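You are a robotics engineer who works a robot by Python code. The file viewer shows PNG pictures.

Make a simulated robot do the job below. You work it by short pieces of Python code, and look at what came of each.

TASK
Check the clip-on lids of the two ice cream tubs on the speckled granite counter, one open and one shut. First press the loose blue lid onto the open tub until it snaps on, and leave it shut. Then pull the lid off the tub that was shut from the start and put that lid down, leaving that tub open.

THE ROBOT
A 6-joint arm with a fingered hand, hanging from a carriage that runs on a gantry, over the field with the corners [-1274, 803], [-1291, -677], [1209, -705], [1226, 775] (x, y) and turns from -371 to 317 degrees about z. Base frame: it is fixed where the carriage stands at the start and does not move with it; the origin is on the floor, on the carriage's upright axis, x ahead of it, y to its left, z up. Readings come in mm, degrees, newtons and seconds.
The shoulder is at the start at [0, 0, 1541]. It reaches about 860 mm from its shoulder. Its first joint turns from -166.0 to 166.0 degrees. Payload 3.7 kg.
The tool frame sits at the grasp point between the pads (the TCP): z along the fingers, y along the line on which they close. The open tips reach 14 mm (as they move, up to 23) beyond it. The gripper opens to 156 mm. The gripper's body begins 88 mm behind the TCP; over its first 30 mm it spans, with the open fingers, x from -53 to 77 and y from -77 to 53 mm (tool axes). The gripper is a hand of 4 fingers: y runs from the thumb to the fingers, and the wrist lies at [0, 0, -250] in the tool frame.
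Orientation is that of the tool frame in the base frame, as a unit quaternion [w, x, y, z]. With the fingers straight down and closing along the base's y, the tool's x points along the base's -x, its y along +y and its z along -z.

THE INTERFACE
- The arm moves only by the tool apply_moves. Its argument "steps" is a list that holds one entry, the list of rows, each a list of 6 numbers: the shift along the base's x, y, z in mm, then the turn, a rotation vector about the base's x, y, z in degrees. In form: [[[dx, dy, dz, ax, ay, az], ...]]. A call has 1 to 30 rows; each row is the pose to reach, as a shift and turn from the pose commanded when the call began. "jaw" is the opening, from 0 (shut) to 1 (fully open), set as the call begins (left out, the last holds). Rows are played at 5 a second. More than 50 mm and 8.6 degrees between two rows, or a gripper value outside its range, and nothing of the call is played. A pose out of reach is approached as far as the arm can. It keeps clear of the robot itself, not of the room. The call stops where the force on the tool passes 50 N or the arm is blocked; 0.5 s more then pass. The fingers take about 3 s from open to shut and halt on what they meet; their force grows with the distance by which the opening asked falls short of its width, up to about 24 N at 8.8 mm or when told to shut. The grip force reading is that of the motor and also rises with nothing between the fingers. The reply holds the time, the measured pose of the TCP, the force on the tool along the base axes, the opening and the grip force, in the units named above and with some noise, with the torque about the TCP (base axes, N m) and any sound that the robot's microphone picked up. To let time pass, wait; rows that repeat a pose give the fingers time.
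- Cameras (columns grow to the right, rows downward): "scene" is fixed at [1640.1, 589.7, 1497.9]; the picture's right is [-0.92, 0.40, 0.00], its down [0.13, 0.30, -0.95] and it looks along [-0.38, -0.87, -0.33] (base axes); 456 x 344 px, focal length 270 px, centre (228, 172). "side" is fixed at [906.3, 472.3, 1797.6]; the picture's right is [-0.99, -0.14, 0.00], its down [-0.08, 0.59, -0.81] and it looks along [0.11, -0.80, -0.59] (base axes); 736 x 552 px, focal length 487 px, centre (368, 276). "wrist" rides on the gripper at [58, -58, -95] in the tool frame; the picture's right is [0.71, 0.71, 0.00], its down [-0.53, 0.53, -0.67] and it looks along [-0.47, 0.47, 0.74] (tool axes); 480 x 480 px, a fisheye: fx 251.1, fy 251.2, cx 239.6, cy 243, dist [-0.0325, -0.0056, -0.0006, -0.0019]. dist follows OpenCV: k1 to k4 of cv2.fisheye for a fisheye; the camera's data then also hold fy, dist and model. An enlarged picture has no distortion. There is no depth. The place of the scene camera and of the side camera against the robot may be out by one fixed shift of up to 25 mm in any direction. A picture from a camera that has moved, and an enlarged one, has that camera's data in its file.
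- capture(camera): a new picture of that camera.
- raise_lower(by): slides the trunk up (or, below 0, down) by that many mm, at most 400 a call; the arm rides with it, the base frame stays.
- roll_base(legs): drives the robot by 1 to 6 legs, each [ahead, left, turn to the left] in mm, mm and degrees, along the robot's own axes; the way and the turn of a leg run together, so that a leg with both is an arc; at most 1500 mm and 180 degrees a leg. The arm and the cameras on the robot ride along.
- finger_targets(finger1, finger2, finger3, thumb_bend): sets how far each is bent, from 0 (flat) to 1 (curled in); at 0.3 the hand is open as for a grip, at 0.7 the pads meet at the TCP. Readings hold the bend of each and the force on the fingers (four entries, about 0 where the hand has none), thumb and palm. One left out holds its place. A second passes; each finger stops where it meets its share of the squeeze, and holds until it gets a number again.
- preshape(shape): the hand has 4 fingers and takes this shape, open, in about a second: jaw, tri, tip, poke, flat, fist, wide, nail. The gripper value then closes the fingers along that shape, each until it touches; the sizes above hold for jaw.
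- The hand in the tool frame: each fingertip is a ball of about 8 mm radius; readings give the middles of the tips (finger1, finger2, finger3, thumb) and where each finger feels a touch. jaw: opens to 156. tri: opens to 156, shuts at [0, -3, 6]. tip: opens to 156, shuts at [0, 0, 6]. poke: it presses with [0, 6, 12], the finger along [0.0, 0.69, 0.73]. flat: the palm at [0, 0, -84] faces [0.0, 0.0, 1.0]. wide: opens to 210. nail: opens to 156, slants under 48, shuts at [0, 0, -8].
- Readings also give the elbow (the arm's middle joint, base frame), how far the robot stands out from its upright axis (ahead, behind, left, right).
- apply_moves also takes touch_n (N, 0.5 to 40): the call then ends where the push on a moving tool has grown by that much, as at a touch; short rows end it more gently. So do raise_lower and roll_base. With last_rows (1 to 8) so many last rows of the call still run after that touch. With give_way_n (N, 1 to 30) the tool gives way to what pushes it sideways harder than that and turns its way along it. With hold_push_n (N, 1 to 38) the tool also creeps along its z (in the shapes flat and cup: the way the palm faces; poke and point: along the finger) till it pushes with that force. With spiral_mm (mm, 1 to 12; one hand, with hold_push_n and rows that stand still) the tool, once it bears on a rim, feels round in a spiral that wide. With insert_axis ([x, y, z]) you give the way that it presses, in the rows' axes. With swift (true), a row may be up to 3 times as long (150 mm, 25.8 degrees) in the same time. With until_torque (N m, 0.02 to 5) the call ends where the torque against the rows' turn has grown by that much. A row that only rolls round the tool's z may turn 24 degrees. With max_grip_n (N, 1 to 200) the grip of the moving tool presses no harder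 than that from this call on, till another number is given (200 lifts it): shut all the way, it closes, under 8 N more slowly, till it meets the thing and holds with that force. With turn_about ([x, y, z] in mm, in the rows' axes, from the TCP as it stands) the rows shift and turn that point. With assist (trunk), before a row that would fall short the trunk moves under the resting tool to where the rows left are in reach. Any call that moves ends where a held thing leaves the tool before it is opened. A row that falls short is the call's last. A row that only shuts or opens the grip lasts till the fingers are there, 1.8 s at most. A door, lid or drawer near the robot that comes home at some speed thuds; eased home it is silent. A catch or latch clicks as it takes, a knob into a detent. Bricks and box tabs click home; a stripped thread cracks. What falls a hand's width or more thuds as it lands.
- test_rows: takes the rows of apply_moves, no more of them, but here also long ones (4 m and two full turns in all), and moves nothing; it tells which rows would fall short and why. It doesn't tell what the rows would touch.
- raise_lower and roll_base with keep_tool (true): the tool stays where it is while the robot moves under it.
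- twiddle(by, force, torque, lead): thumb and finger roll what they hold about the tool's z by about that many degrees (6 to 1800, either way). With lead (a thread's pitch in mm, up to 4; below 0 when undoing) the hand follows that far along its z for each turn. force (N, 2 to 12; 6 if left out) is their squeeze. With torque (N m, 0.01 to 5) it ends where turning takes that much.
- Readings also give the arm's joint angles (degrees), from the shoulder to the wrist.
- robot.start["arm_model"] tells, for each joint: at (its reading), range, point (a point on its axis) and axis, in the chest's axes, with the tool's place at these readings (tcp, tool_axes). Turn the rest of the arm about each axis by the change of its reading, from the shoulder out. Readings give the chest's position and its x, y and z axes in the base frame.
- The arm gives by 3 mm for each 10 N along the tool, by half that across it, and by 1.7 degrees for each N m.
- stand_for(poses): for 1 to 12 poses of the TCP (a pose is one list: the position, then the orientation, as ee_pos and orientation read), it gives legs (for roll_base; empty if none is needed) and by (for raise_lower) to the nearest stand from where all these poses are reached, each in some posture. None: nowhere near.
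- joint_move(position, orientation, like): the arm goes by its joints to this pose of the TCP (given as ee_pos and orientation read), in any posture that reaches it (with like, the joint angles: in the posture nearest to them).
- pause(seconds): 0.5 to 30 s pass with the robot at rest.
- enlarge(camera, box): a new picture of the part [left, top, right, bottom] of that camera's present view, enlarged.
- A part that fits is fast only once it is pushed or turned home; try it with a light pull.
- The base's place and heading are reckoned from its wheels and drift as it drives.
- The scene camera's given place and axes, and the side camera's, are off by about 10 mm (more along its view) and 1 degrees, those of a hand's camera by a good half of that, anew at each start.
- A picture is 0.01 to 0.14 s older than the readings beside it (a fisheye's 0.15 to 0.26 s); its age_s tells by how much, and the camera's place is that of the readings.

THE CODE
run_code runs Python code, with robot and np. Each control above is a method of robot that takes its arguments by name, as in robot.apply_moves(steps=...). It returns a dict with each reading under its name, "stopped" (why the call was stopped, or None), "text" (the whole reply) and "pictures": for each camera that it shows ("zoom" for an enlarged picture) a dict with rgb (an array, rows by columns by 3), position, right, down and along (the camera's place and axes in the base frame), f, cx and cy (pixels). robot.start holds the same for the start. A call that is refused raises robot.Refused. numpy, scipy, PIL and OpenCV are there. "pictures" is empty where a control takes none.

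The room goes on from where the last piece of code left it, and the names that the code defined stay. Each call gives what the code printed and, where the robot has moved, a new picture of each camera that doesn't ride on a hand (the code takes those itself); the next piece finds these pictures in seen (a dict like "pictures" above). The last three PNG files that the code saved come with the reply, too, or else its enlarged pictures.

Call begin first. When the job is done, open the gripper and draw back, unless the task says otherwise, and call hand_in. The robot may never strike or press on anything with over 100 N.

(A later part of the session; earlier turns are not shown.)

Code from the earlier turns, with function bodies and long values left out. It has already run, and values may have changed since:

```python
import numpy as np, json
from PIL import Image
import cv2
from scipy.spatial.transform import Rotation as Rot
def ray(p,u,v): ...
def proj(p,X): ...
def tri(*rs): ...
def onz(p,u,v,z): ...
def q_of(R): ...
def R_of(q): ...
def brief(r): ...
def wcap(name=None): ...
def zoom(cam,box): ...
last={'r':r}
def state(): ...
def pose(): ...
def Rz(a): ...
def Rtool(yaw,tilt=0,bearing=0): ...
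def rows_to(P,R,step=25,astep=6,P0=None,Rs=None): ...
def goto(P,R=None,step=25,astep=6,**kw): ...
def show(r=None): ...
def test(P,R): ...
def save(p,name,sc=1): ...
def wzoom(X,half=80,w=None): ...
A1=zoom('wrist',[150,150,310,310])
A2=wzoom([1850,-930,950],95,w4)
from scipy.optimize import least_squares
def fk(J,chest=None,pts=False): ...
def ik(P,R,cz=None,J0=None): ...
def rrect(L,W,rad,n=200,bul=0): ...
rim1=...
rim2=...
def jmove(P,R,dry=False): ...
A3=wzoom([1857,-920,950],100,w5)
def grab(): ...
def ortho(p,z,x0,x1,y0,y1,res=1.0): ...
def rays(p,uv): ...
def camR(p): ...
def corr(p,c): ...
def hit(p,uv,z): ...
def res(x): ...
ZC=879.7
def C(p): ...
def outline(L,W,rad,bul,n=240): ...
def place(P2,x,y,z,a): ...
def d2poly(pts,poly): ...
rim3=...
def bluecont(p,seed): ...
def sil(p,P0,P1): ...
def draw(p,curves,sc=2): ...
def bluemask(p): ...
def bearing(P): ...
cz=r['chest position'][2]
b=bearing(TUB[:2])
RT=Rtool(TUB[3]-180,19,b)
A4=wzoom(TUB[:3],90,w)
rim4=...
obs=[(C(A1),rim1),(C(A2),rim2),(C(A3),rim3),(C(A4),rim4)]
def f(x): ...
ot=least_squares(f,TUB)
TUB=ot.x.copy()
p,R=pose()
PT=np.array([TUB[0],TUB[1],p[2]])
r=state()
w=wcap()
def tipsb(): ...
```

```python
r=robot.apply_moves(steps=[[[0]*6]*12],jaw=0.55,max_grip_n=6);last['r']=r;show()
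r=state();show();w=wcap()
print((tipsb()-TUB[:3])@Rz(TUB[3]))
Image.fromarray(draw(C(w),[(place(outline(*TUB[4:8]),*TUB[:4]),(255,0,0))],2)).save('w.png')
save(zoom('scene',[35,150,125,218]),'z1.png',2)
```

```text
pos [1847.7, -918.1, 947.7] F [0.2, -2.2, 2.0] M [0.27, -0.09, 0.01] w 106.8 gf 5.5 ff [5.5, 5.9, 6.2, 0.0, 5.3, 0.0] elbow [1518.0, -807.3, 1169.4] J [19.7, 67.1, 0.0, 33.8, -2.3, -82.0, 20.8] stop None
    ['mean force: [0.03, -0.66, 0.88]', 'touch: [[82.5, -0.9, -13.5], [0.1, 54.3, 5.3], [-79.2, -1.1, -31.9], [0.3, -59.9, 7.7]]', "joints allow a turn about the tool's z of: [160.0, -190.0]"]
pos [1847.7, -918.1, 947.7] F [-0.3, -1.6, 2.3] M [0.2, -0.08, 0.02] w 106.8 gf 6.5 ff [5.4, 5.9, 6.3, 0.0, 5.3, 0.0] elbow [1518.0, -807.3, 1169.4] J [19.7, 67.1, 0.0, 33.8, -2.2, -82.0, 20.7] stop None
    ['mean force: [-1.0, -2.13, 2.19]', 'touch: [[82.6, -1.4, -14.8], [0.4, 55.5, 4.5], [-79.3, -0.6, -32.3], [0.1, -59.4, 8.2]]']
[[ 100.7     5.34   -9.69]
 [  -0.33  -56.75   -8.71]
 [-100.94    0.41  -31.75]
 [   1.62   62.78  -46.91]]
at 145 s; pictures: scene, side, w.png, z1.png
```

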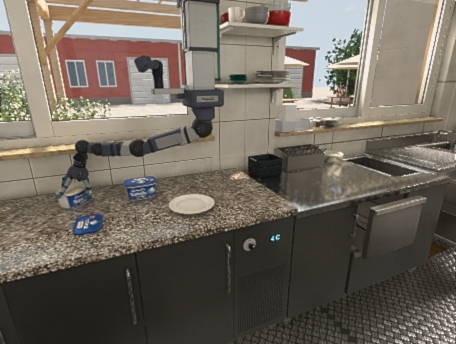

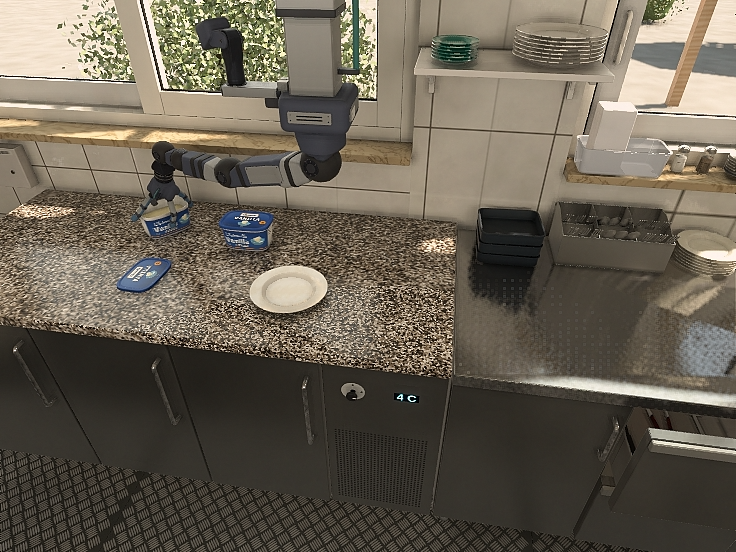

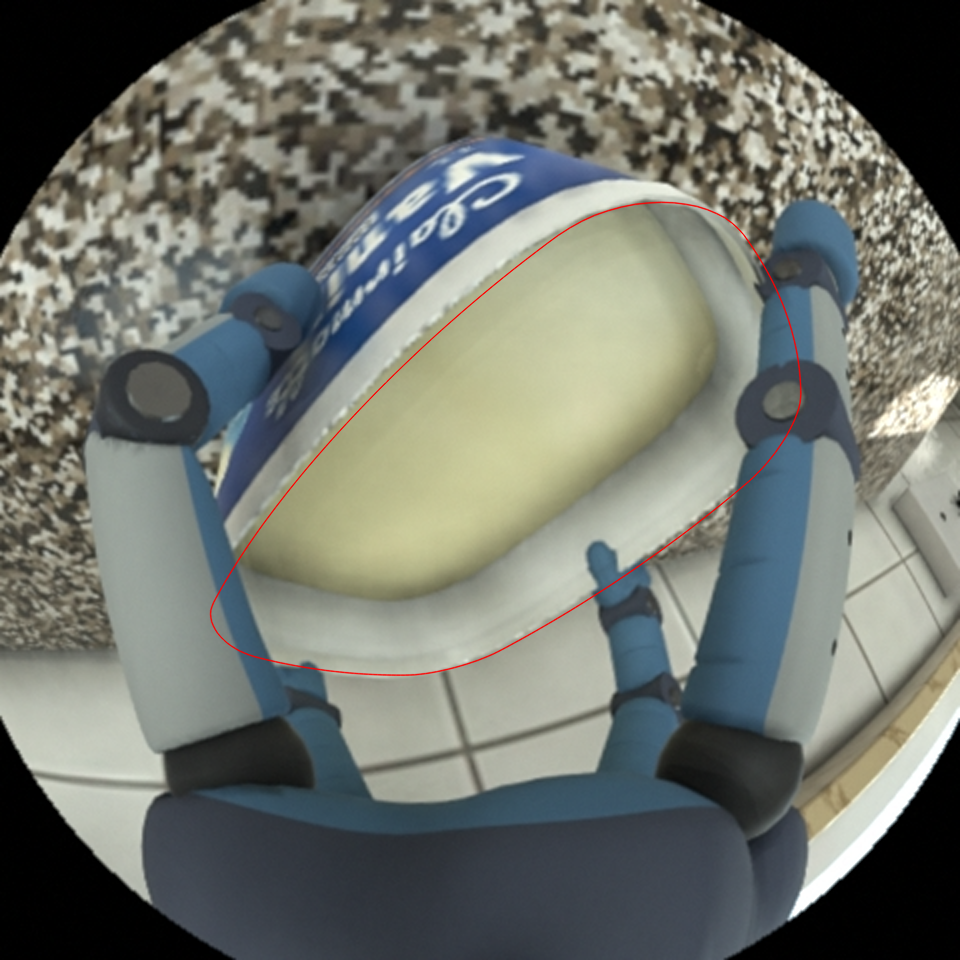

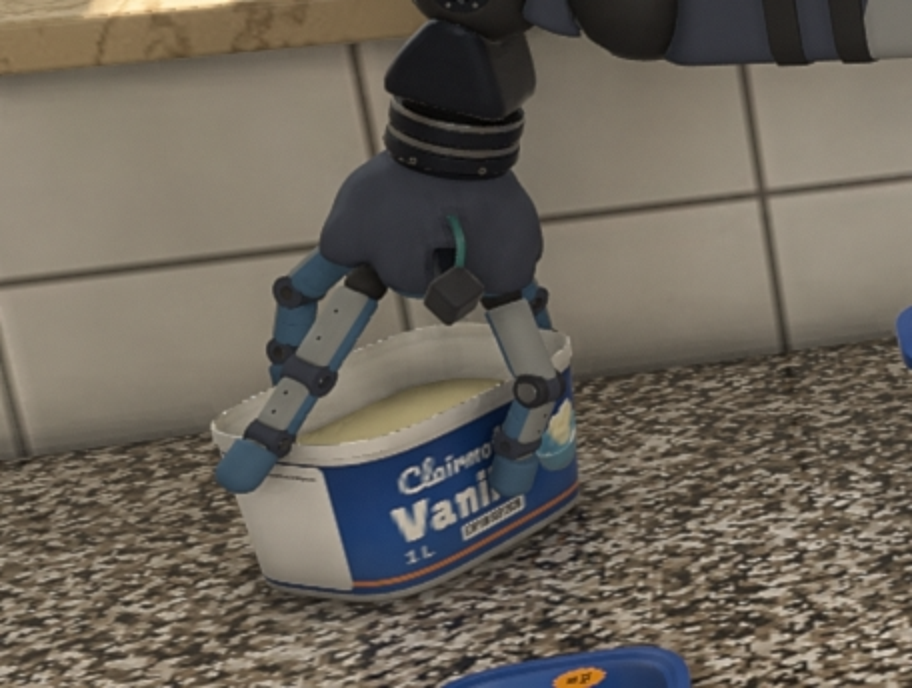

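```python
p0,_=pose()
r=robot.roll_base(legs=[[-90,31,0]],touch_n=14);last['r']=r;show();print(r['robot x, y, heading'])
r=state();show();w=wcap()
p1,_=pose();print(p1-p0)
T2=TUB.copy();T2[:2]+=(p1-p0)[:2]
Image.fromarray(draw(C(w),[(place(outline(*TUB[4:8]),*T2[:4]),(255,0,0))],2)).save('w.png')
save(zoom('scene',[45,150,135,218]),'z1.png',2)
```

```text
pos [1757.5, -888.5, 947.3] F [2.0, 0.4, 2.2] M [0.25, -0.06, -0.06] w 106.7 gf 5.8 ff [5.4, 6.0, 4.9, 0.0, 4.9, 0.0] elbow [1430.0, -780.5, 1168.4] J [19.6, 67.3, 0.0, 33.3, -1.6, -81.8, 20.4] stop None
    ['touch: [[82.9, -0.5, -13.2], [-0.1, 55.5, 5.0], [-79.5, 0.3, -32.1], [0.0, -58.6, 8.5]]']
[1118.9, -670.6, 1.0]
pos [1757.7, -888.5, 947.5] F [-0.2, -0.4, 1.7] M [0.17, -0.02, -0.02] w 106.8 gf 6.6 ff [4.6, 5.8, 5.2, 0.0, 5.1, 0.0] elbow [1429.2, -779.3, 1169.5] J [19.9, 67.6, 0.0, 32.7, -3.2, -81.6, 22.0] stop None
    ['mean force: [0.32, -0.11, 1.96]', 'touch: [[83.4, -0.5, -14.2], [-0.5, 55.2, 5.5], [-79.2, -1.4, -31.8], [0.8, -59.2, 7.8]]']
[-90.   29.6  -0.2]
at 148 s; pictures: scene, side, w.png, z1.png
```

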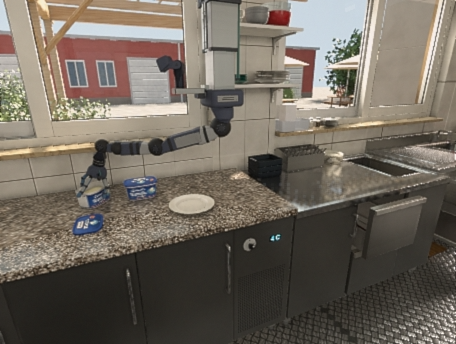

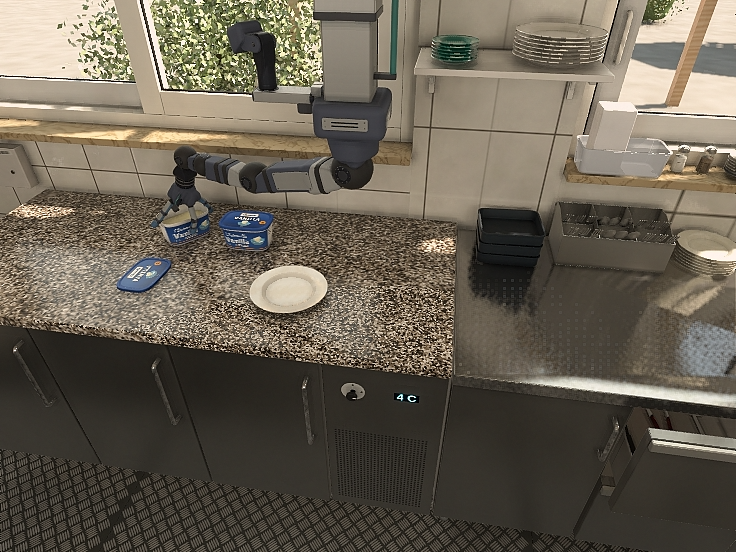

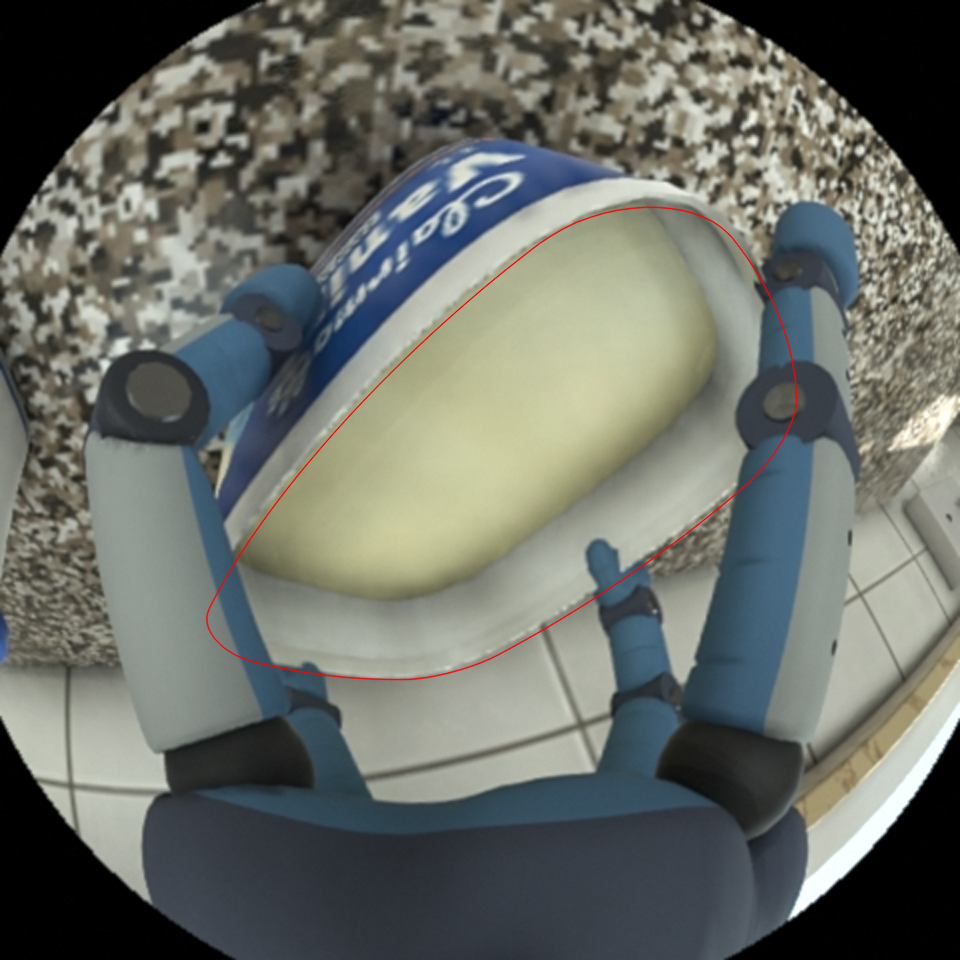

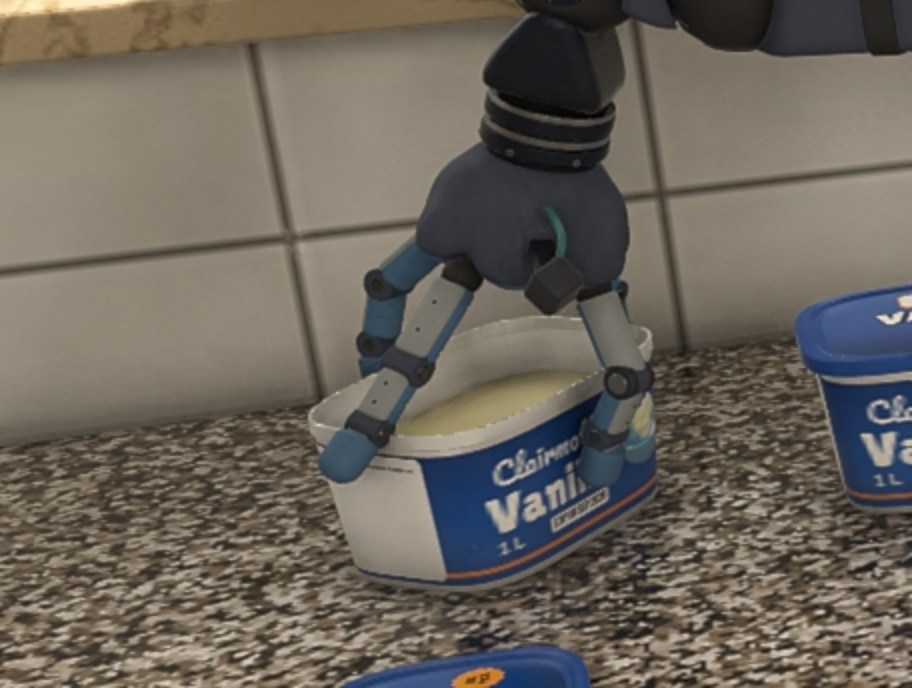

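```python
r=robot.apply_moves(steps=[[[0]*6]*10],jaw=1.0);last['r']=r;show();print(r['fingertips'])
r=robot.raise_lower(by=60,touch_n=3);last['r']=r;show()
r=robot.raise_lower(by=80);last['r']=r;show()
r=robot.roll_base(legs=[[95,-36,0]]);last['r']=r;show();print(r['robot x, y, heading'],r['chest position'])
r=robot.preshape(shape='wide');last['r']=r
jmove([1760,-830,1070],Rtool(-90))
state();w=wcap();B1=wzoom([1757,-887,969],100,w);save(B1,'a1.png',2)
```

```text
pos [1757.7, -888.5, 947.3] F [-0.3, -0.5, -0.1] M [0.01, 0.0, 0.01] w 155.8 gf 0.1 ff [0.0, 0.0, 0.0, 0.0, 0.0, 0.0] elbow [1430.6, -777.0, 1169.5] J [19.6, 67.5, 0.0, 33.0, -1.5, -81.6, 20.4] stop None
    ['mean force: [-0.01, -0.31, 0.23]', "joints allow a turn about the tool's z of: [150.0, -190.0]"]
[[112.6, -0.8, -8.7], [0.1, 85.7, 5.7], [-113.7, -0.8, -11.6], [0.2, -85.5, 5.7]]
pos [1758.4, -888.3, 1006.7] F [0.0, -0.5, 0.4] M [0.01, 0.03, -0.02] w 155.8 gf 0.1 ff [0.0, 0.0, 0.1, 0.0, 0.0, 0.0] elbow [1426.4, -777.0, 1226.6] J [19.6, 67.3, 0.0, 33.8, -1.7, -82.3, 20.5] stop None
pos [1757.4, -888.2, 1086.7] F [-0.2, 0.1, -0.3] M [-0.02, 0.01, 0.01] w 155.8 gf 0.0 ff [0.0, 0.0, 0.0, 0.0, 0.0, 0.0] elbow [1427.5, -777.5, 1307.4] J [19.6, 67.1, 0.0, 34.0, -1.7, -82.3, 20.5] stop None
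pos [1847.5, -918.8, 1086.9] F [0.2, -0.4, 0.2] M [0.03, 0.01, 0.01] w 155.8 gf 0.1 ff [0.0, 0.0, 0.0, 0.0, 0.0, 0.0] elbow [1516.6, -807.1, 1306.9] J [19.6, 67.3, 0.0, 33.6, -1.7, -82.1, 20.5] stop None
[1210.7, -703.5, 0.7] [1208.4, -701.2, 1405.5]
J [  13.76   57.93    0.     53.71    0.01 -111.65  -13.13] err 0.0 elbow [1507.01 -770.99 1255.09] tips box [ 1647.5  -1006.86  1063.77] [1928.65 -720.6  1130.73]
pos [1759.5, -830.5, 1069.1] F [0.5, 0.7, 0.3] M [0.0, 0.02, -0.02] w 208.0 gf 0.0 ff [0.0, 0.0, 0.1, 0.0, 0.1, 0.1] elbow [1505.4, -769.5, 1253.3] J [13.7, 57.6, 0.0, 54.3, 0.3, -111.7, -13.3] stop None
at 162 s; pictures: scene, side, a1.png
```

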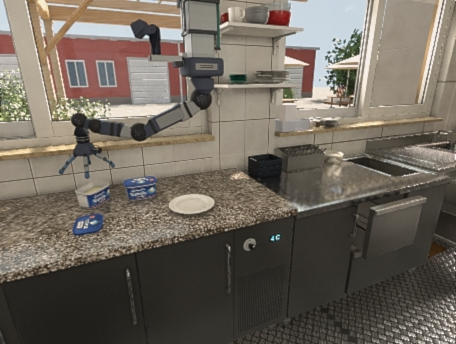

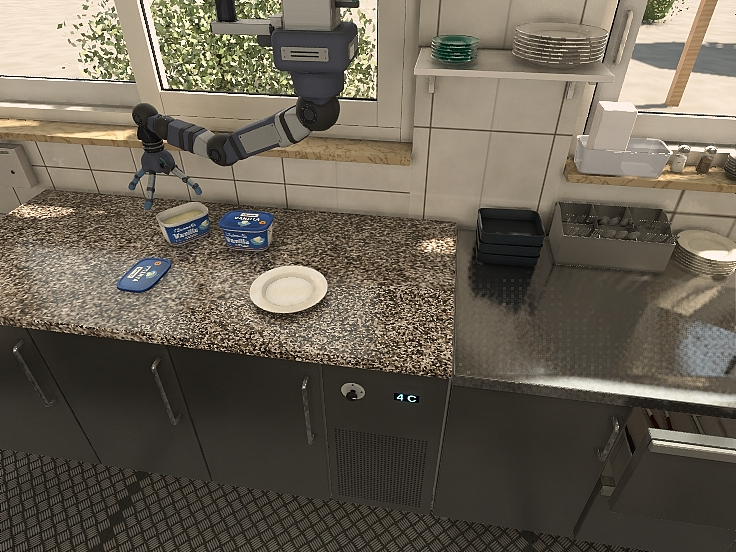

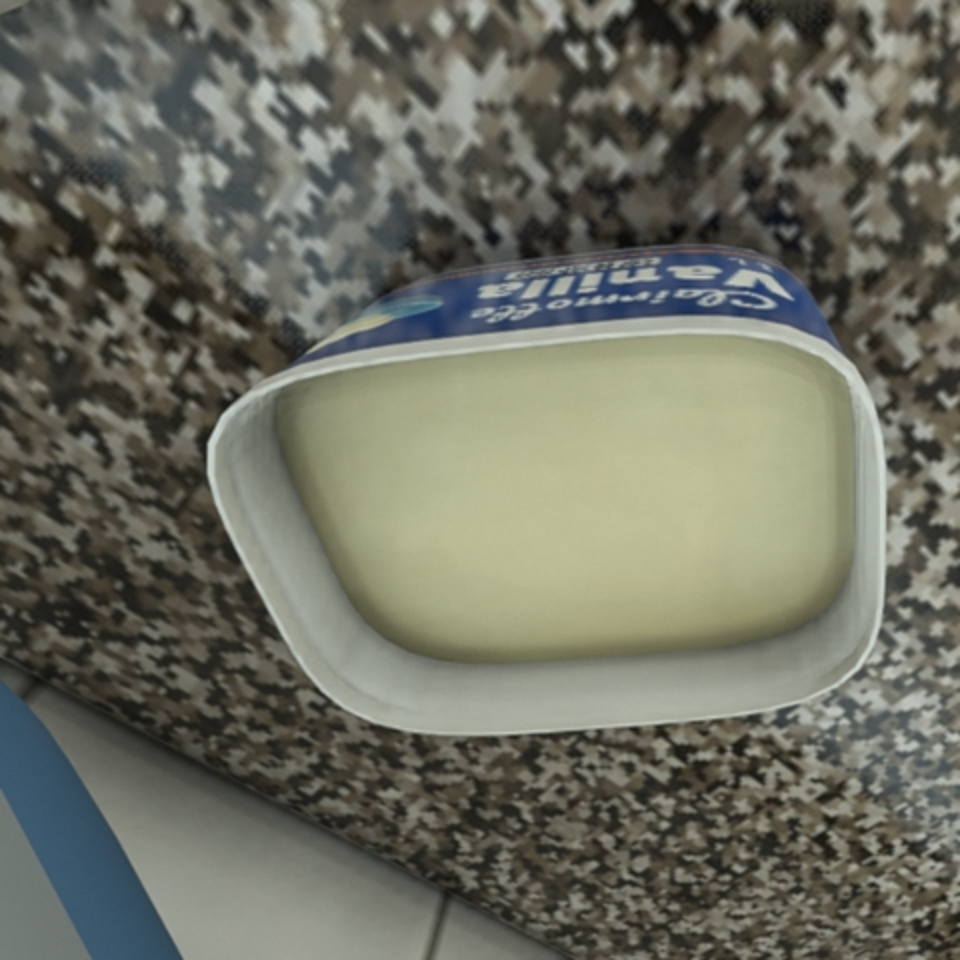

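```python
from scipy.ndimage import map_coordinates, gaussian_filter1d
def rim_edges(p,T,span=4.0,n=120):
    O=outline(*T[4:8],n=n+1);P=place(O,*T[:4]);t=np.gradient(P,axis=0);N=np.c_[t[:,1],-t[:,0],0*t[:,0]];N/=np.linalg.norm(N,axis=1)[:,None]
    g=p['rgb'].astype(float).min(2);ss=np.arange(-span,span+.01,.1);out=[]
    prof=[]
    for X,nn in zip(P[:-1],N[:-1]):
        uv=proj(p,X+ss[:,None]*nn)-.5
        prof.append(map_coordinates(g,[uv[:,1],uv[:,0]],order=1,mode='nearest'))
    prof=np.array(prof);prof=(prof+np.roll(prof,1,0)+np.roll(prof,-1,0))/3
    dg=gaussian_filter1d(prof,2,axis=1,order=1)
    for X,nn,d_ in zip(P[:-1],N[:-1],dg):
        k=d_.argmin()
        if 2<k<len(ss)-3:
            uv=proj(p,X+ss[k]*nn)[0]
            if 3<uv[0]<477 and 3<uv[1]<477: out.append(uv)
    return np.array(out)
def fit_rim(ps,T,free=(0,1,3),spans=(6,3,2)):
    T=T.copy();free=list(free)
    for sp in spans:
        ob=[(p,rim_edges(p,T,sp)) for p in ps]
        def f(x):
            U=T.copy();U[free]=x;P=place(outline(*U[4:8]),*U[:4]);return np.concatenate([d2poly(e,proj(p,P)) for p,e in ob])
        o=least_squares(f,T[free],loss='cauchy',f_scale=1.);T[free]=o.x
    return T,float(np.median(abs(o.fun)))
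T2[:2]+=[-2,2]
T2,e=fit_rim([C(B1)],T2);print(T2,e)
goto([T2[0],T2[1],1070],Rtool(T2[3]-180));show()
state();B2=wzoom(T2[:3],110)
r=robot.raise_lower(by=-50);last['r']=r;show()
state();B3=wzoom(T2[:3],135)
for Bk in (B1,B2,B3): print(fit_rim([C(Bk)],T2))
T3,e=fit_rim([C(B1),C(B2),C(B3)],T2,free=range(8));print(T3,e)
Image.fromarray(np.hstack([draw(C(Bk),[(place(outline(*T3[4:8]),*T3[:4]),(255,0,0))],1.5) for Bk in (B2,B3)])).save('a1.png')
```

```text
[1756.82 -888.5   969.41   51.54  163.89  114.03   23.28    0.1 ] 0.6631184868813141
pos [1759.3, -888.0, 1069.2] F [0.1, -0.7, -0.4] M [0.03, 0.04, 0.0] w 208.0 gf 0.0 ff [0.0, 0.0, 0.1, 0.1, 0.0, 0.1] elbow [1507.6, -805.2, 1277.3] J [19.3, 62.0, 0.0, 44.5, -0.4, -106.8, 20.3] stop None
    ["joints allow a turn about the tool's z of: [150.0, -190.0]"]
pos [1757.5, -888.5, 1020.3] F [1.1, -0.3, -0.1] M [0.01, -0.02, -0.02] w 208.0 gf 0.1 ff [0.0, 0.1, 0.1, 0.1, 0.0, 0.1] elbow [1507.8, -801.0, 1225.6] J [19.3, 61.8, 0.0, 44.7, -0.5, -106.8, 20.2] stop None
(array([1756.83, -888.49,  969.41,   51.55,  163.89,  114.03,   23.28,
          0.1 ]), 0.7015792028366703)
(array([1757.13, -887.91,  969.41,   51.48,  163.89,  114.03,   23.28,
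          0.1 ]), 1.0051887086171354)
(array([1757.97, -888.93,  969.41,   51.42,  163.89,  114.03,   23.28,
          0.1 ]), 0.7242290065064172)
[1757.25 -888.7   968.79   51.54  164.35  114.29   26.02    0.09] 0.6684080140246391
at 166 s; pictures: scene, side, a1.png
```

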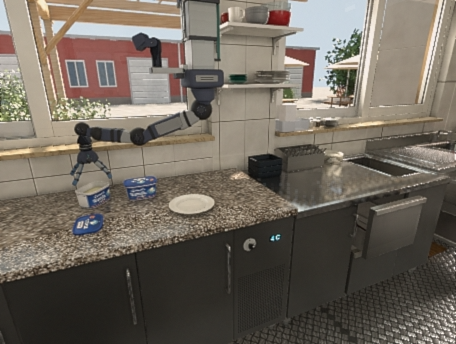

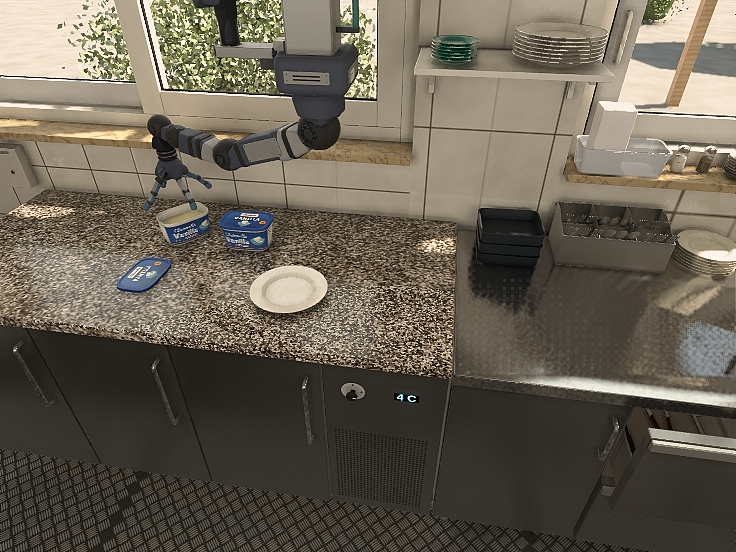

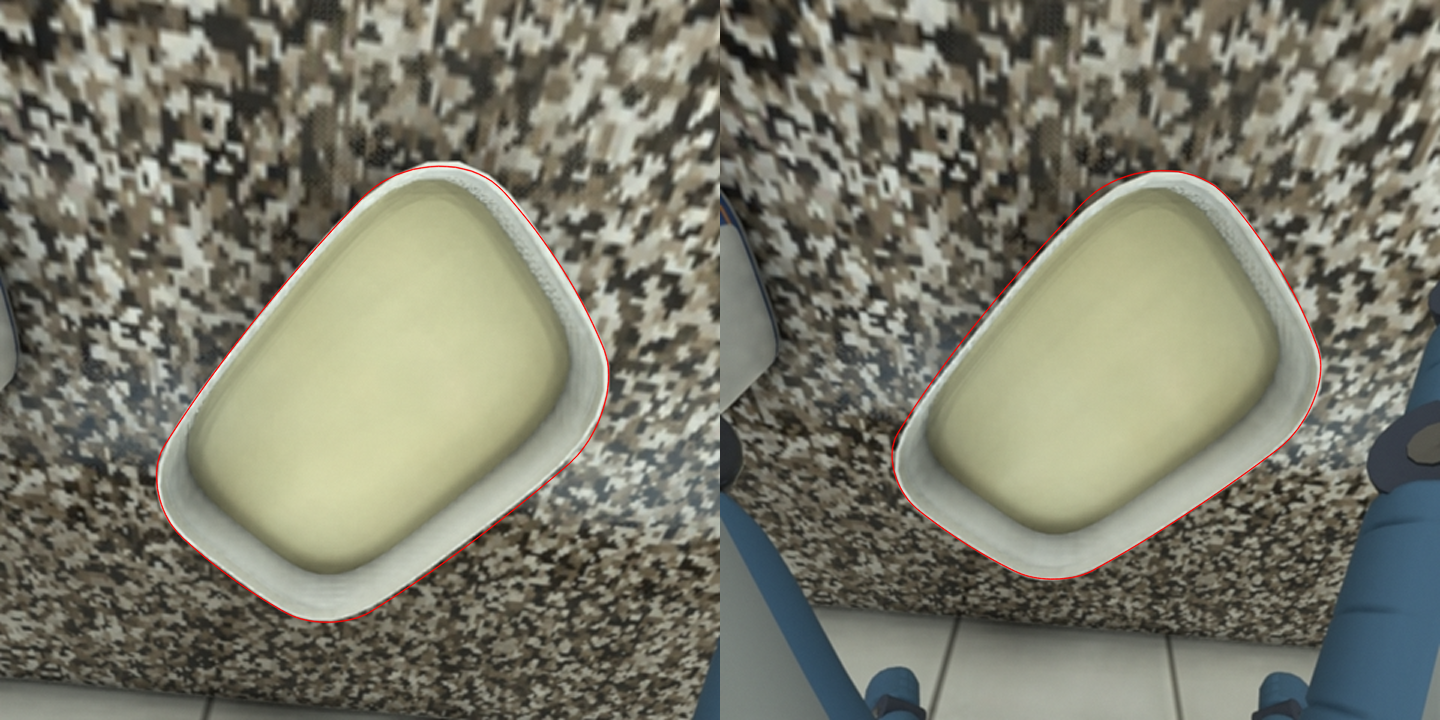

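```python
TUB=T3.copy()
goto([1775,-640,1020],Rtool(-90));show()
state();L5=wzoom([1778,-635,888],115)
r=robot.raise_lower(by=-60);last['r']=r;show()
state();L6=wzoom([1778,-635,888],140)
def fit_lid(ps,Lm,free=(0,1,3),h=None,zb=None):
    Lm=Lm.copy();free=list(free);ob=[(p,bluecont(p,Lm[:3])[::6]) for p in ps]
    def f(x):
        U=Lm.copy();U[free]=x;O=outline(*U[4:8]);P1=place(O,*U[:4]);P0=P1-[0,0,(U[2]-ZC) if h is None else h]
        return np.concatenate([d2poly(c,sil(p,P0,P1)) for p,c in ob])
    o=least_squares(f,Lm[free],loss='soft_l1',f_scale=5.)
    o=least_squares(f,o.x,loss='cauchy',f_scale=1.5);Lm[free]=o.x
    return Lm,float(np.median(abs(o.fun)))
LID2=np.array([1778,-635,890,85,172,120,27,.09])
LID2,e=fit_lid([C(L5),C(L6)],LID2);print(LID2,e)
LID2,e=fit_lid([C(L5),C(L6)],LID2,free=(0,1,3,4,5,6,7));print(LID2,e)
O=outline(*LID2[4:8])
Image.fromarray(np.hstack([draw(C(L),[(place(O,LID2[0],LID2[1],ZC,LID2[3]),(255,0,0)),(place(O,*LID2[:4]),(0,255,0))],1.5) for L in (L5,L6)])).save('a1.png')
```

```text
pos [1774.3, -638.7, 1018.4] F [0.0, 0.5, -1.0] M [0.01, 0.0, -0.03] w 208.0 gf 0.2 ff [0.1, 0.1, 0.0, 0.0, 0.0, 0.0] elbow [1515.8, -671.4, 1212.0] J [-5.8, 58.9, 0.0, 50.9, -0.5, -110.1, 7.0] stop None
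    ["joints allow a turn about the tool's z of: [160.0, -180.0]"]
pos [1774.9, -637.9, 958.3] F [0.3, 0.1, -0.3] M [-0.02, 0.01, 0.01] w 208.0 gf 0.1 ff [0.0, 0.0, 0.1, 0.0, 0.1, 0.1] elbow [1515.5, -672.0, 1152.1] J [-5.8, 59.0, 0.0, 51.1, -0.2, -110.3, 6.8] stop None
[1781.45 -637.67  890.     85.39  172.    120.     27.      0.09] 1.9240232973890437
[1780.74 -637.24  890.     86.7   171.07  116.87   27.2     0.09] 0.7403860809735991
at 170 s; pictures: scene, side, a1.png
```

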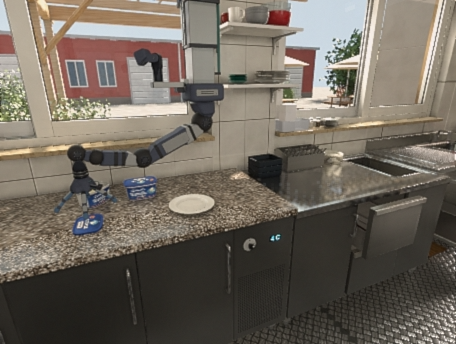

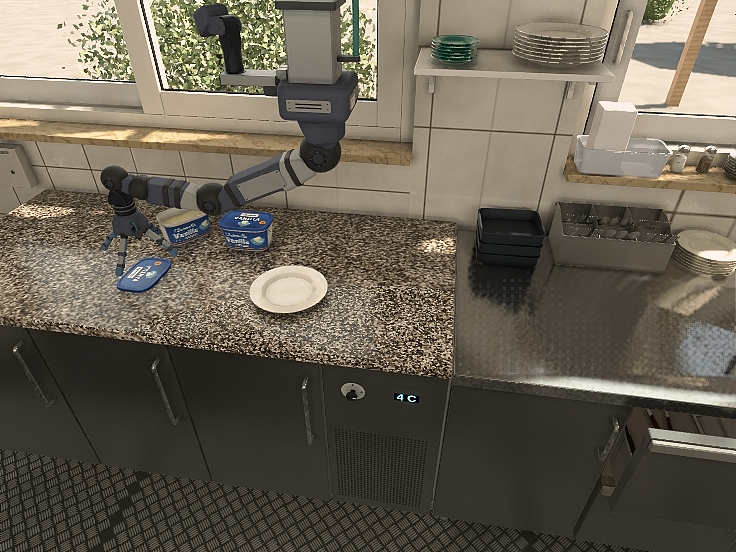

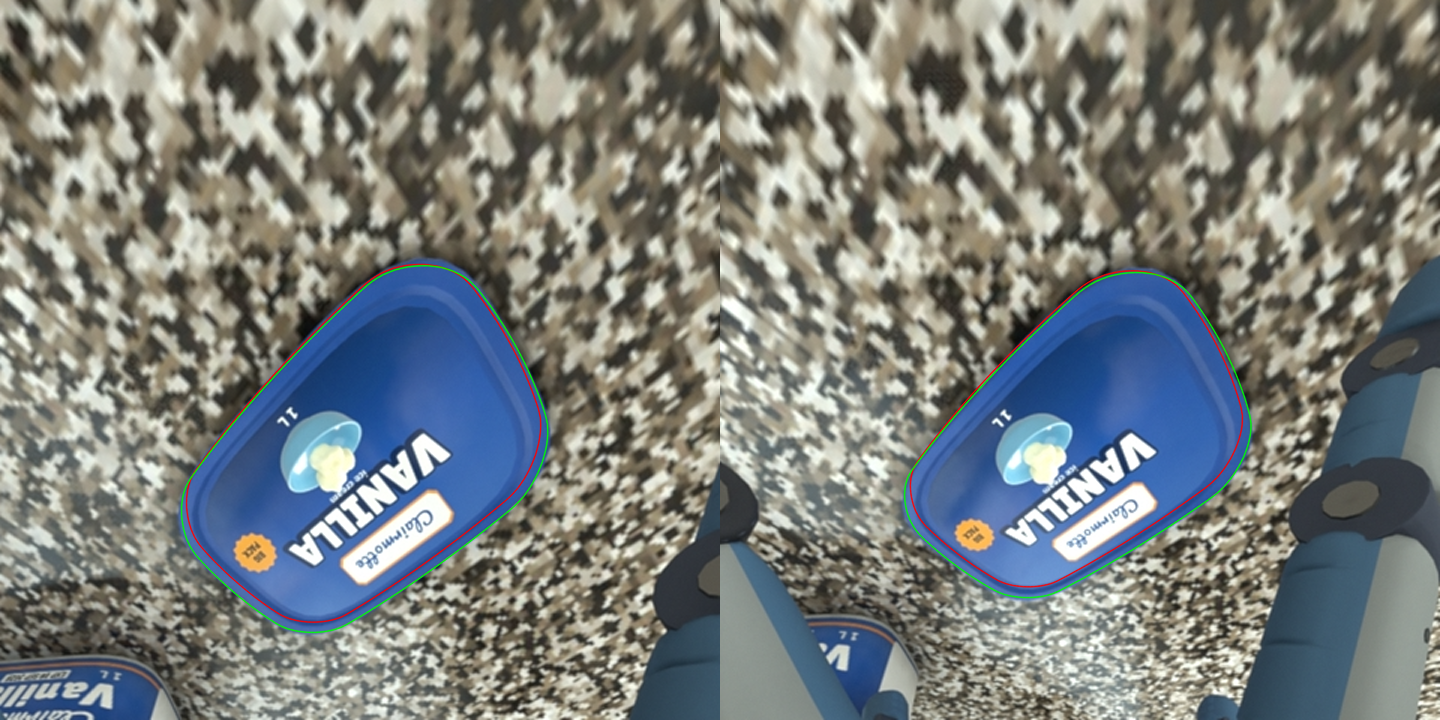

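```python
r=robot.preshape(shape='tip');last['r']=r
RG=Rtool(LID2[3]-180)
goto([LID2[0],LID2[1],958],RG,jaw=1.0);show()
r=robot.raise_lower(by=-45);last['r']=r;show()
def settle(P,R,n=2):
    for i in range(n):
        ps=[];Rs=[]
        for k in range(2):
            state();p,Rm=pose();ps.append(p)
        e=np.array(P)-np.mean(ps,0);rv=np.degrees(Rot.from_matrix(R@Rm.T).as_rotvec())
        if np.linalg.norm(e)<.5 and np.linalg.norm(rv)<.25: break
        last['r']=robot.apply_moves(steps=[[[float(x) for x in np.r_[e,rv]]]*2])
    state();p,Rm=pose();print('settled',p,np.degrees(Rot.from_matrix(R@Rm.T).as_rotvec()))
settle([LID2[0],LID2[1],910],RG)
r=goto([LID2[0],LID2[1],890],RG,step=1.5,touch_n=2);show()
r=state();show()
w=wcap('w.png')
```

```text
pos [1781.0, -637.6, 958.5] F [0.3, 0.4, -0.6] M [0.01, -0.01, -0.02] w 155.8 gf 0.0 ff [0.0, 0.0, 0.1, 0.0, 0.0, 0.0] elbow [1519.5, -667.0, 1161.4] J [-5.8, 60.7, 0.0, 47.3, 0.8, -108.1, 8.6] stop None
    ["joints allow a turn about the tool's z of: [160.0, -180.0]"]
pos [1782.2, -637.3, 913.9] F [-0.1, -0.1, -0.3] M [0.02, 0.01, -0.01] w 155.8 gf 0.1 ff [0.1, 0.0, 0.0, 0.0, 0.0, 0.0] elbow [1523.0, -668.7, 1115.3] J [-5.8, 60.6, 0.0, 47.6, 0.7, -108.3, 8.7] stop None
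settled [1781.3 -637.7  908.9] [0.41 0.23 0.19]
STOPPED stopped in row 13: the force on the tool changed by as much as was asked; the commanded pose now lies on the row's line, as far along as the tool got
pos [1781.4, -636.6, 892.4] F [-0.7, -0.3, 1.5] M [-0.02, -0.06, -0.01] w 156.0 gf 0.0 ff [0.0, 1.0, 0.0, 0.0, 0.5, 0.0] elbow [1517.9, -668.4, 1110.1] J [-5.9, 59.6, 0.0, 45.5, 0.8, -105.1, 8.6] stop stopped in row 13: the force on the tool changed by as much as was asked; the commanded pose now lies on the row's line, as far along as the tool got
    ['touch: [-, [0.4, 85.8, 12.7], -, [0.6, -85.8, 13.5]]', "joints allow a turn about the tool's z of: [160.0, -180.0]", "stopped in row 13: the force on the tool changed by as much as was asked; the commanded pose now lies on the row's line, as far along as the tool got"]
pos [1781.6, -636.5, 892.5] F [0.8, -0.1, 1.9] M [-0.03, -0.02, 0.02] w 155.2 gf 0.1 ff [0.2, 1.0, 0.0, 0.0, 0.5, 0.0] elbow [1518.2, -665.6, 1108.6] J [-5.9, 59.5, 0.0, 45.7, 0.8, -105.1, 8.7] stop None
    ['mean force: [-0.22, -0.43, 1.59]', 'touch: [-, [0.4, 85.7, 13.0], -, [0.4, -86.2, 12.9]]']
at 180 s; pictures: scene, side, w.png
```

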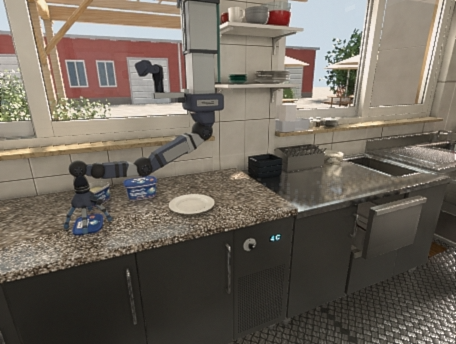

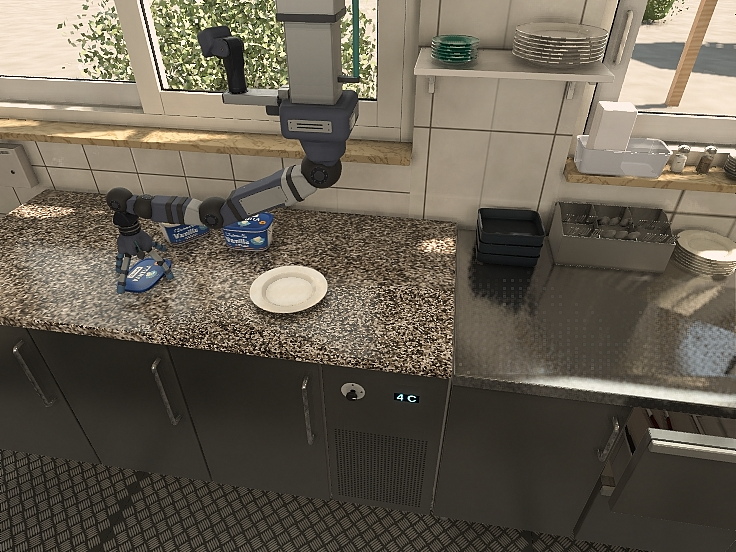

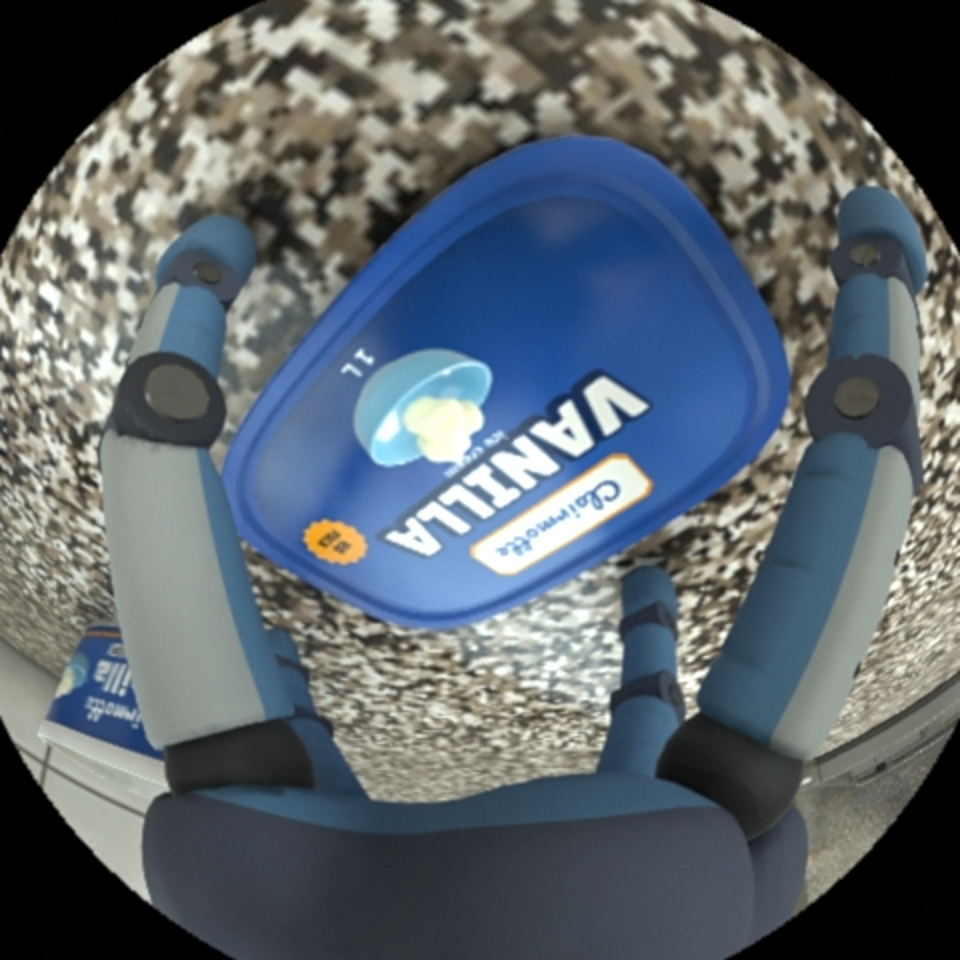

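```python
wpre=w
last['r']=robot.apply_moves(steps=[[[-0.5,-0.5,1.6,0,0,0]]*2]);show()
r=robot.apply_moves(steps=[[[0]*6]*12],jaw=0.55,max_grip_n=7);last['r']=r;show()
r=state();show();print(r['fingertips'])
wg=wcap('w.png')
```

```text
pos [1779.1, -637.1, 893.8] F [-0.2, -0.1, 0.7] M [0.0, -0.01, 0.02] w 155.1 gf 0.0 ff [0.0, 0.2, 0.0, 0.0, 0.1, 0.0] elbow [1516.4, -669.2, 1107.2] J [-5.8, 59.2, 0.0, 46.5, 0.8, -105.7, 8.6] stop None
    ["joints allow a turn about the tool's z of: [160.0, -180.0]"]
pos [1781.1, -636.8, 895.2] F [1.0, 0.4, 2.3] M [0.04, -0.19, 0.03] w 123.0 gf 7.2 ff [1.5, 8.5, 0.9, 0.0, 6.3, 0.1] elbow [1516.4, -669.2, 1107.2] J [-5.8, 59.1, 0.0, 46.9, 0.8, -105.8, 8.7] stop None
    ['mean force: [0.42, 0.13, 1.53]', 'touch: [[87.5, 0.2, 5.8], [0.3, 60.1, 8.4], [-88.4, 0.4, 4.9], [0.5, -62.1, 5.6]]', "joints allow a turn about the tool's z of: [160.0, -180.0]"]
pos [1781.1, -636.8, 895.2] F [0.1, 0.3, 2.0] M [0.01, -0.17, 0.0] w 123.0 gf 7.0 ff [1.5, 8.4, 0.9, 0.1, 6.3, 0.1] elbow [1516.4, -669.2, 1107.2] J [-5.8, 59.1, 0.0, 46.9, 0.8, -105.8, 8.7] stop None
    ['mean force: [0.09, 0.43, 1.98]', 'touch: [[86.7, -0.2, 6.6], [-0.8, 59.9, 8.1], [-87.2, -0.3, 4.6], [-0.2, -62.5, 5.5]]']
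[[93.4, 0.2, 3.8], [0.0, 63.7, 6.1], [-94.1, -0.2, 2.3], [0.5, -66.8, 6.0]]
at 185 s; pictures: scene, side, w.png
```

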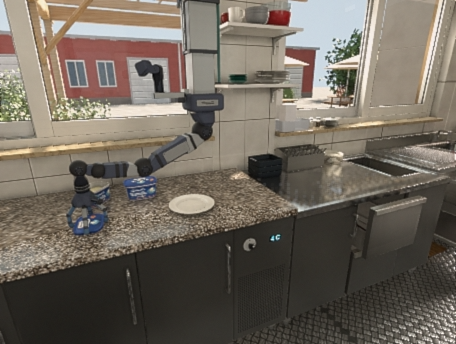

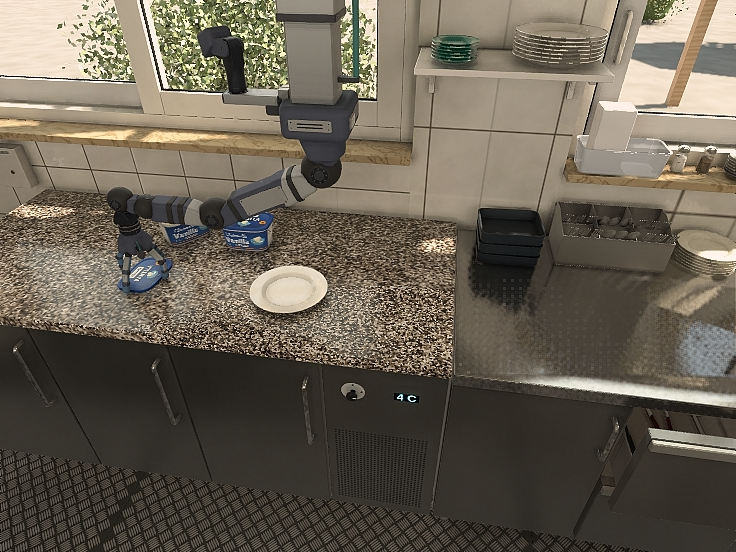

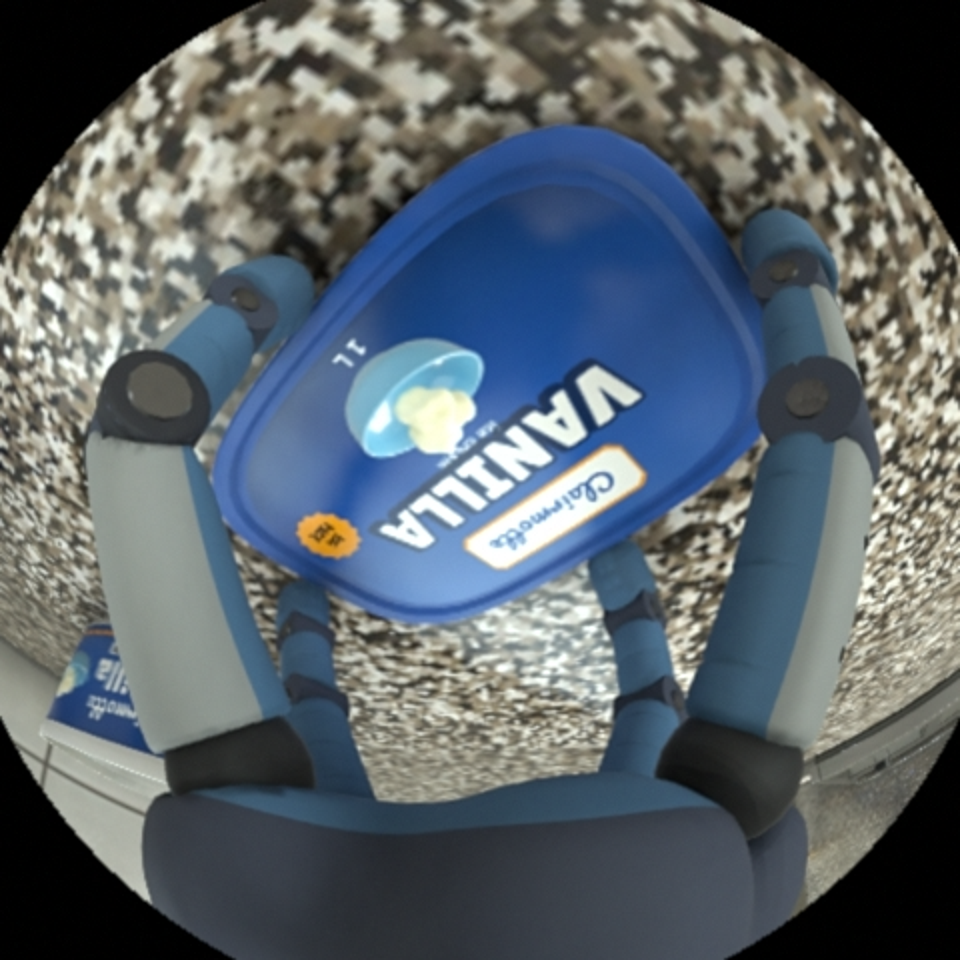

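```python
r=robot.apply_moves(steps=[[[0,0,2*k,0,0,0] for k in range(1,7)]]);last['r']=r;show()
r=robot.raise_lower(by=30,touch_n=10);last['r']=r;show()
r=state();show()
wh=wcap('w.png')
# label plane height from two views with the lid at rest
def match_plane(pa,pb,cen_a,cen_b,za,zb,ang_a,ang_b):
    out=[]
    for p,c,z,a in ((pa,cen_a,za,ang_a),(pb,cen_b,zb,ang_b)):
        xs=np.arange(-75,75,.25)+.125;ys=np.arange(-50,50,.25)+.125
        X,Y=np.meshgrid(xs,ys);P=place(np.c_[X.ravel(),Y.ravel()],c[0],c[1],z,a);uv=proj(p,P)-.5
        im=cv2.remap(p['rgb'],uv[:,0].reshape(X.shape).astype(np.float32),uv[:,1].reshape(X.shape).astype(np.float32),cv2.INTER_CUBIC)
        out.append((cv2.GaussianBlur(im[...,0],(0,0),2.0),c,z,a,p))
    ga,gb=out[0][0],out[1][0]
    pa_=cv2.goodFeaturesToTrack(ga,200,.03,10,blockSize=9)
    pb_,st,er=cv2.calcOpticalFlowPyrLK(ga,gb,pa_,None,winSize=(41,41),maxLevel=3)
    ok=(st[:,0]==1)&(er[:,0]<np.percentile(er,85))
    res_=[]
    for pts,(g,c,z,a,p) in zip((pa_[ok,0],pb_[ok,0]),out):
        res_.append(proj(p,place((pts+.5)*.25-[75,50],c[0],c[1],z,a)))
    return res_
for pb in (C(L6),C(wpre)):
    ua,ub=match_plane(C(L5),pb,LID2,LID2,888,888,LID2[3],LID2[3])
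    print([(z,np.median(hit(C(L5),ua,z)-hit(pb,ub,z),0)[:2]) for z in (885,887,889,891)])
```

```text
pos [1779.1, -637.3, 907.3] F [0.6, -0.3, 0.1] M [0.05, 0.04, 0.01] w 110.2 gf 6.6 ff [0.0, 2.2, 0.0, 0.0, 2.2, 0.0] elbow [1519.7, -669.1, 1110.8] J [-5.8, 60.0, 0.0, 47.6, 0.7, -107.6, 8.7] stop None
    ['touch: [-, [0.6, 54.9, 15.5], -, [-1.8, -64.1, 15.0]]', "joints allow a turn about the tool's z of: [160.0, -180.0]"]
pos [1779.9, -637.3, 936.5] F [-0.2, -0.3, 0.3] M [0.02, 0.0, 0.0] w 109.9 gf 6.6 ff [0.0, 2.1, 0.0, 0.0, 2.4, 0.0] elbow [1517.0, -669.2, 1139.4] J [-5.8, 59.9, 0.0, 47.9, 0.7, -107.9, 8.7] stop None
    ['touch: [-, [0.6, 53.9, 15.1], -, [-1.3, -65.2, 15.6]]']
pos [1780.0, -637.3, 936.7] F [0.1, -0.6, -0.1] M [0.01, 0.0, -0.01] w 109.9 gf 6.9 ff [0.0, 2.0, 0.0, 0.0, 2.3, 0.0] elbow [1517.0, -669.2, 1139.4] J [-5.8, 59.9, 0.0, 47.9, 0.7, -107.9, 8.7] stop None
    ['mean force: [-0.29, -0.24, -0.01]', 'touch: [-, [1.3, 53.2, 15.1], -, [-2.1, -64.6, 15.1]]']
[(885, array([-1.15,  1.09])), (887, array([-0.93,  0.91])), (889, array([-0.7 ,  0.72])), (891, array([-0.47,  0.55]))]
[(885, array([-1.9 ,  1.67])), (887, array([-1.24,  1.  ])), (889, array([-0.68,  0.28])), (891, array([-0.11, -0.41]))]
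at 190 s; pictures: scene, side, w.png
```

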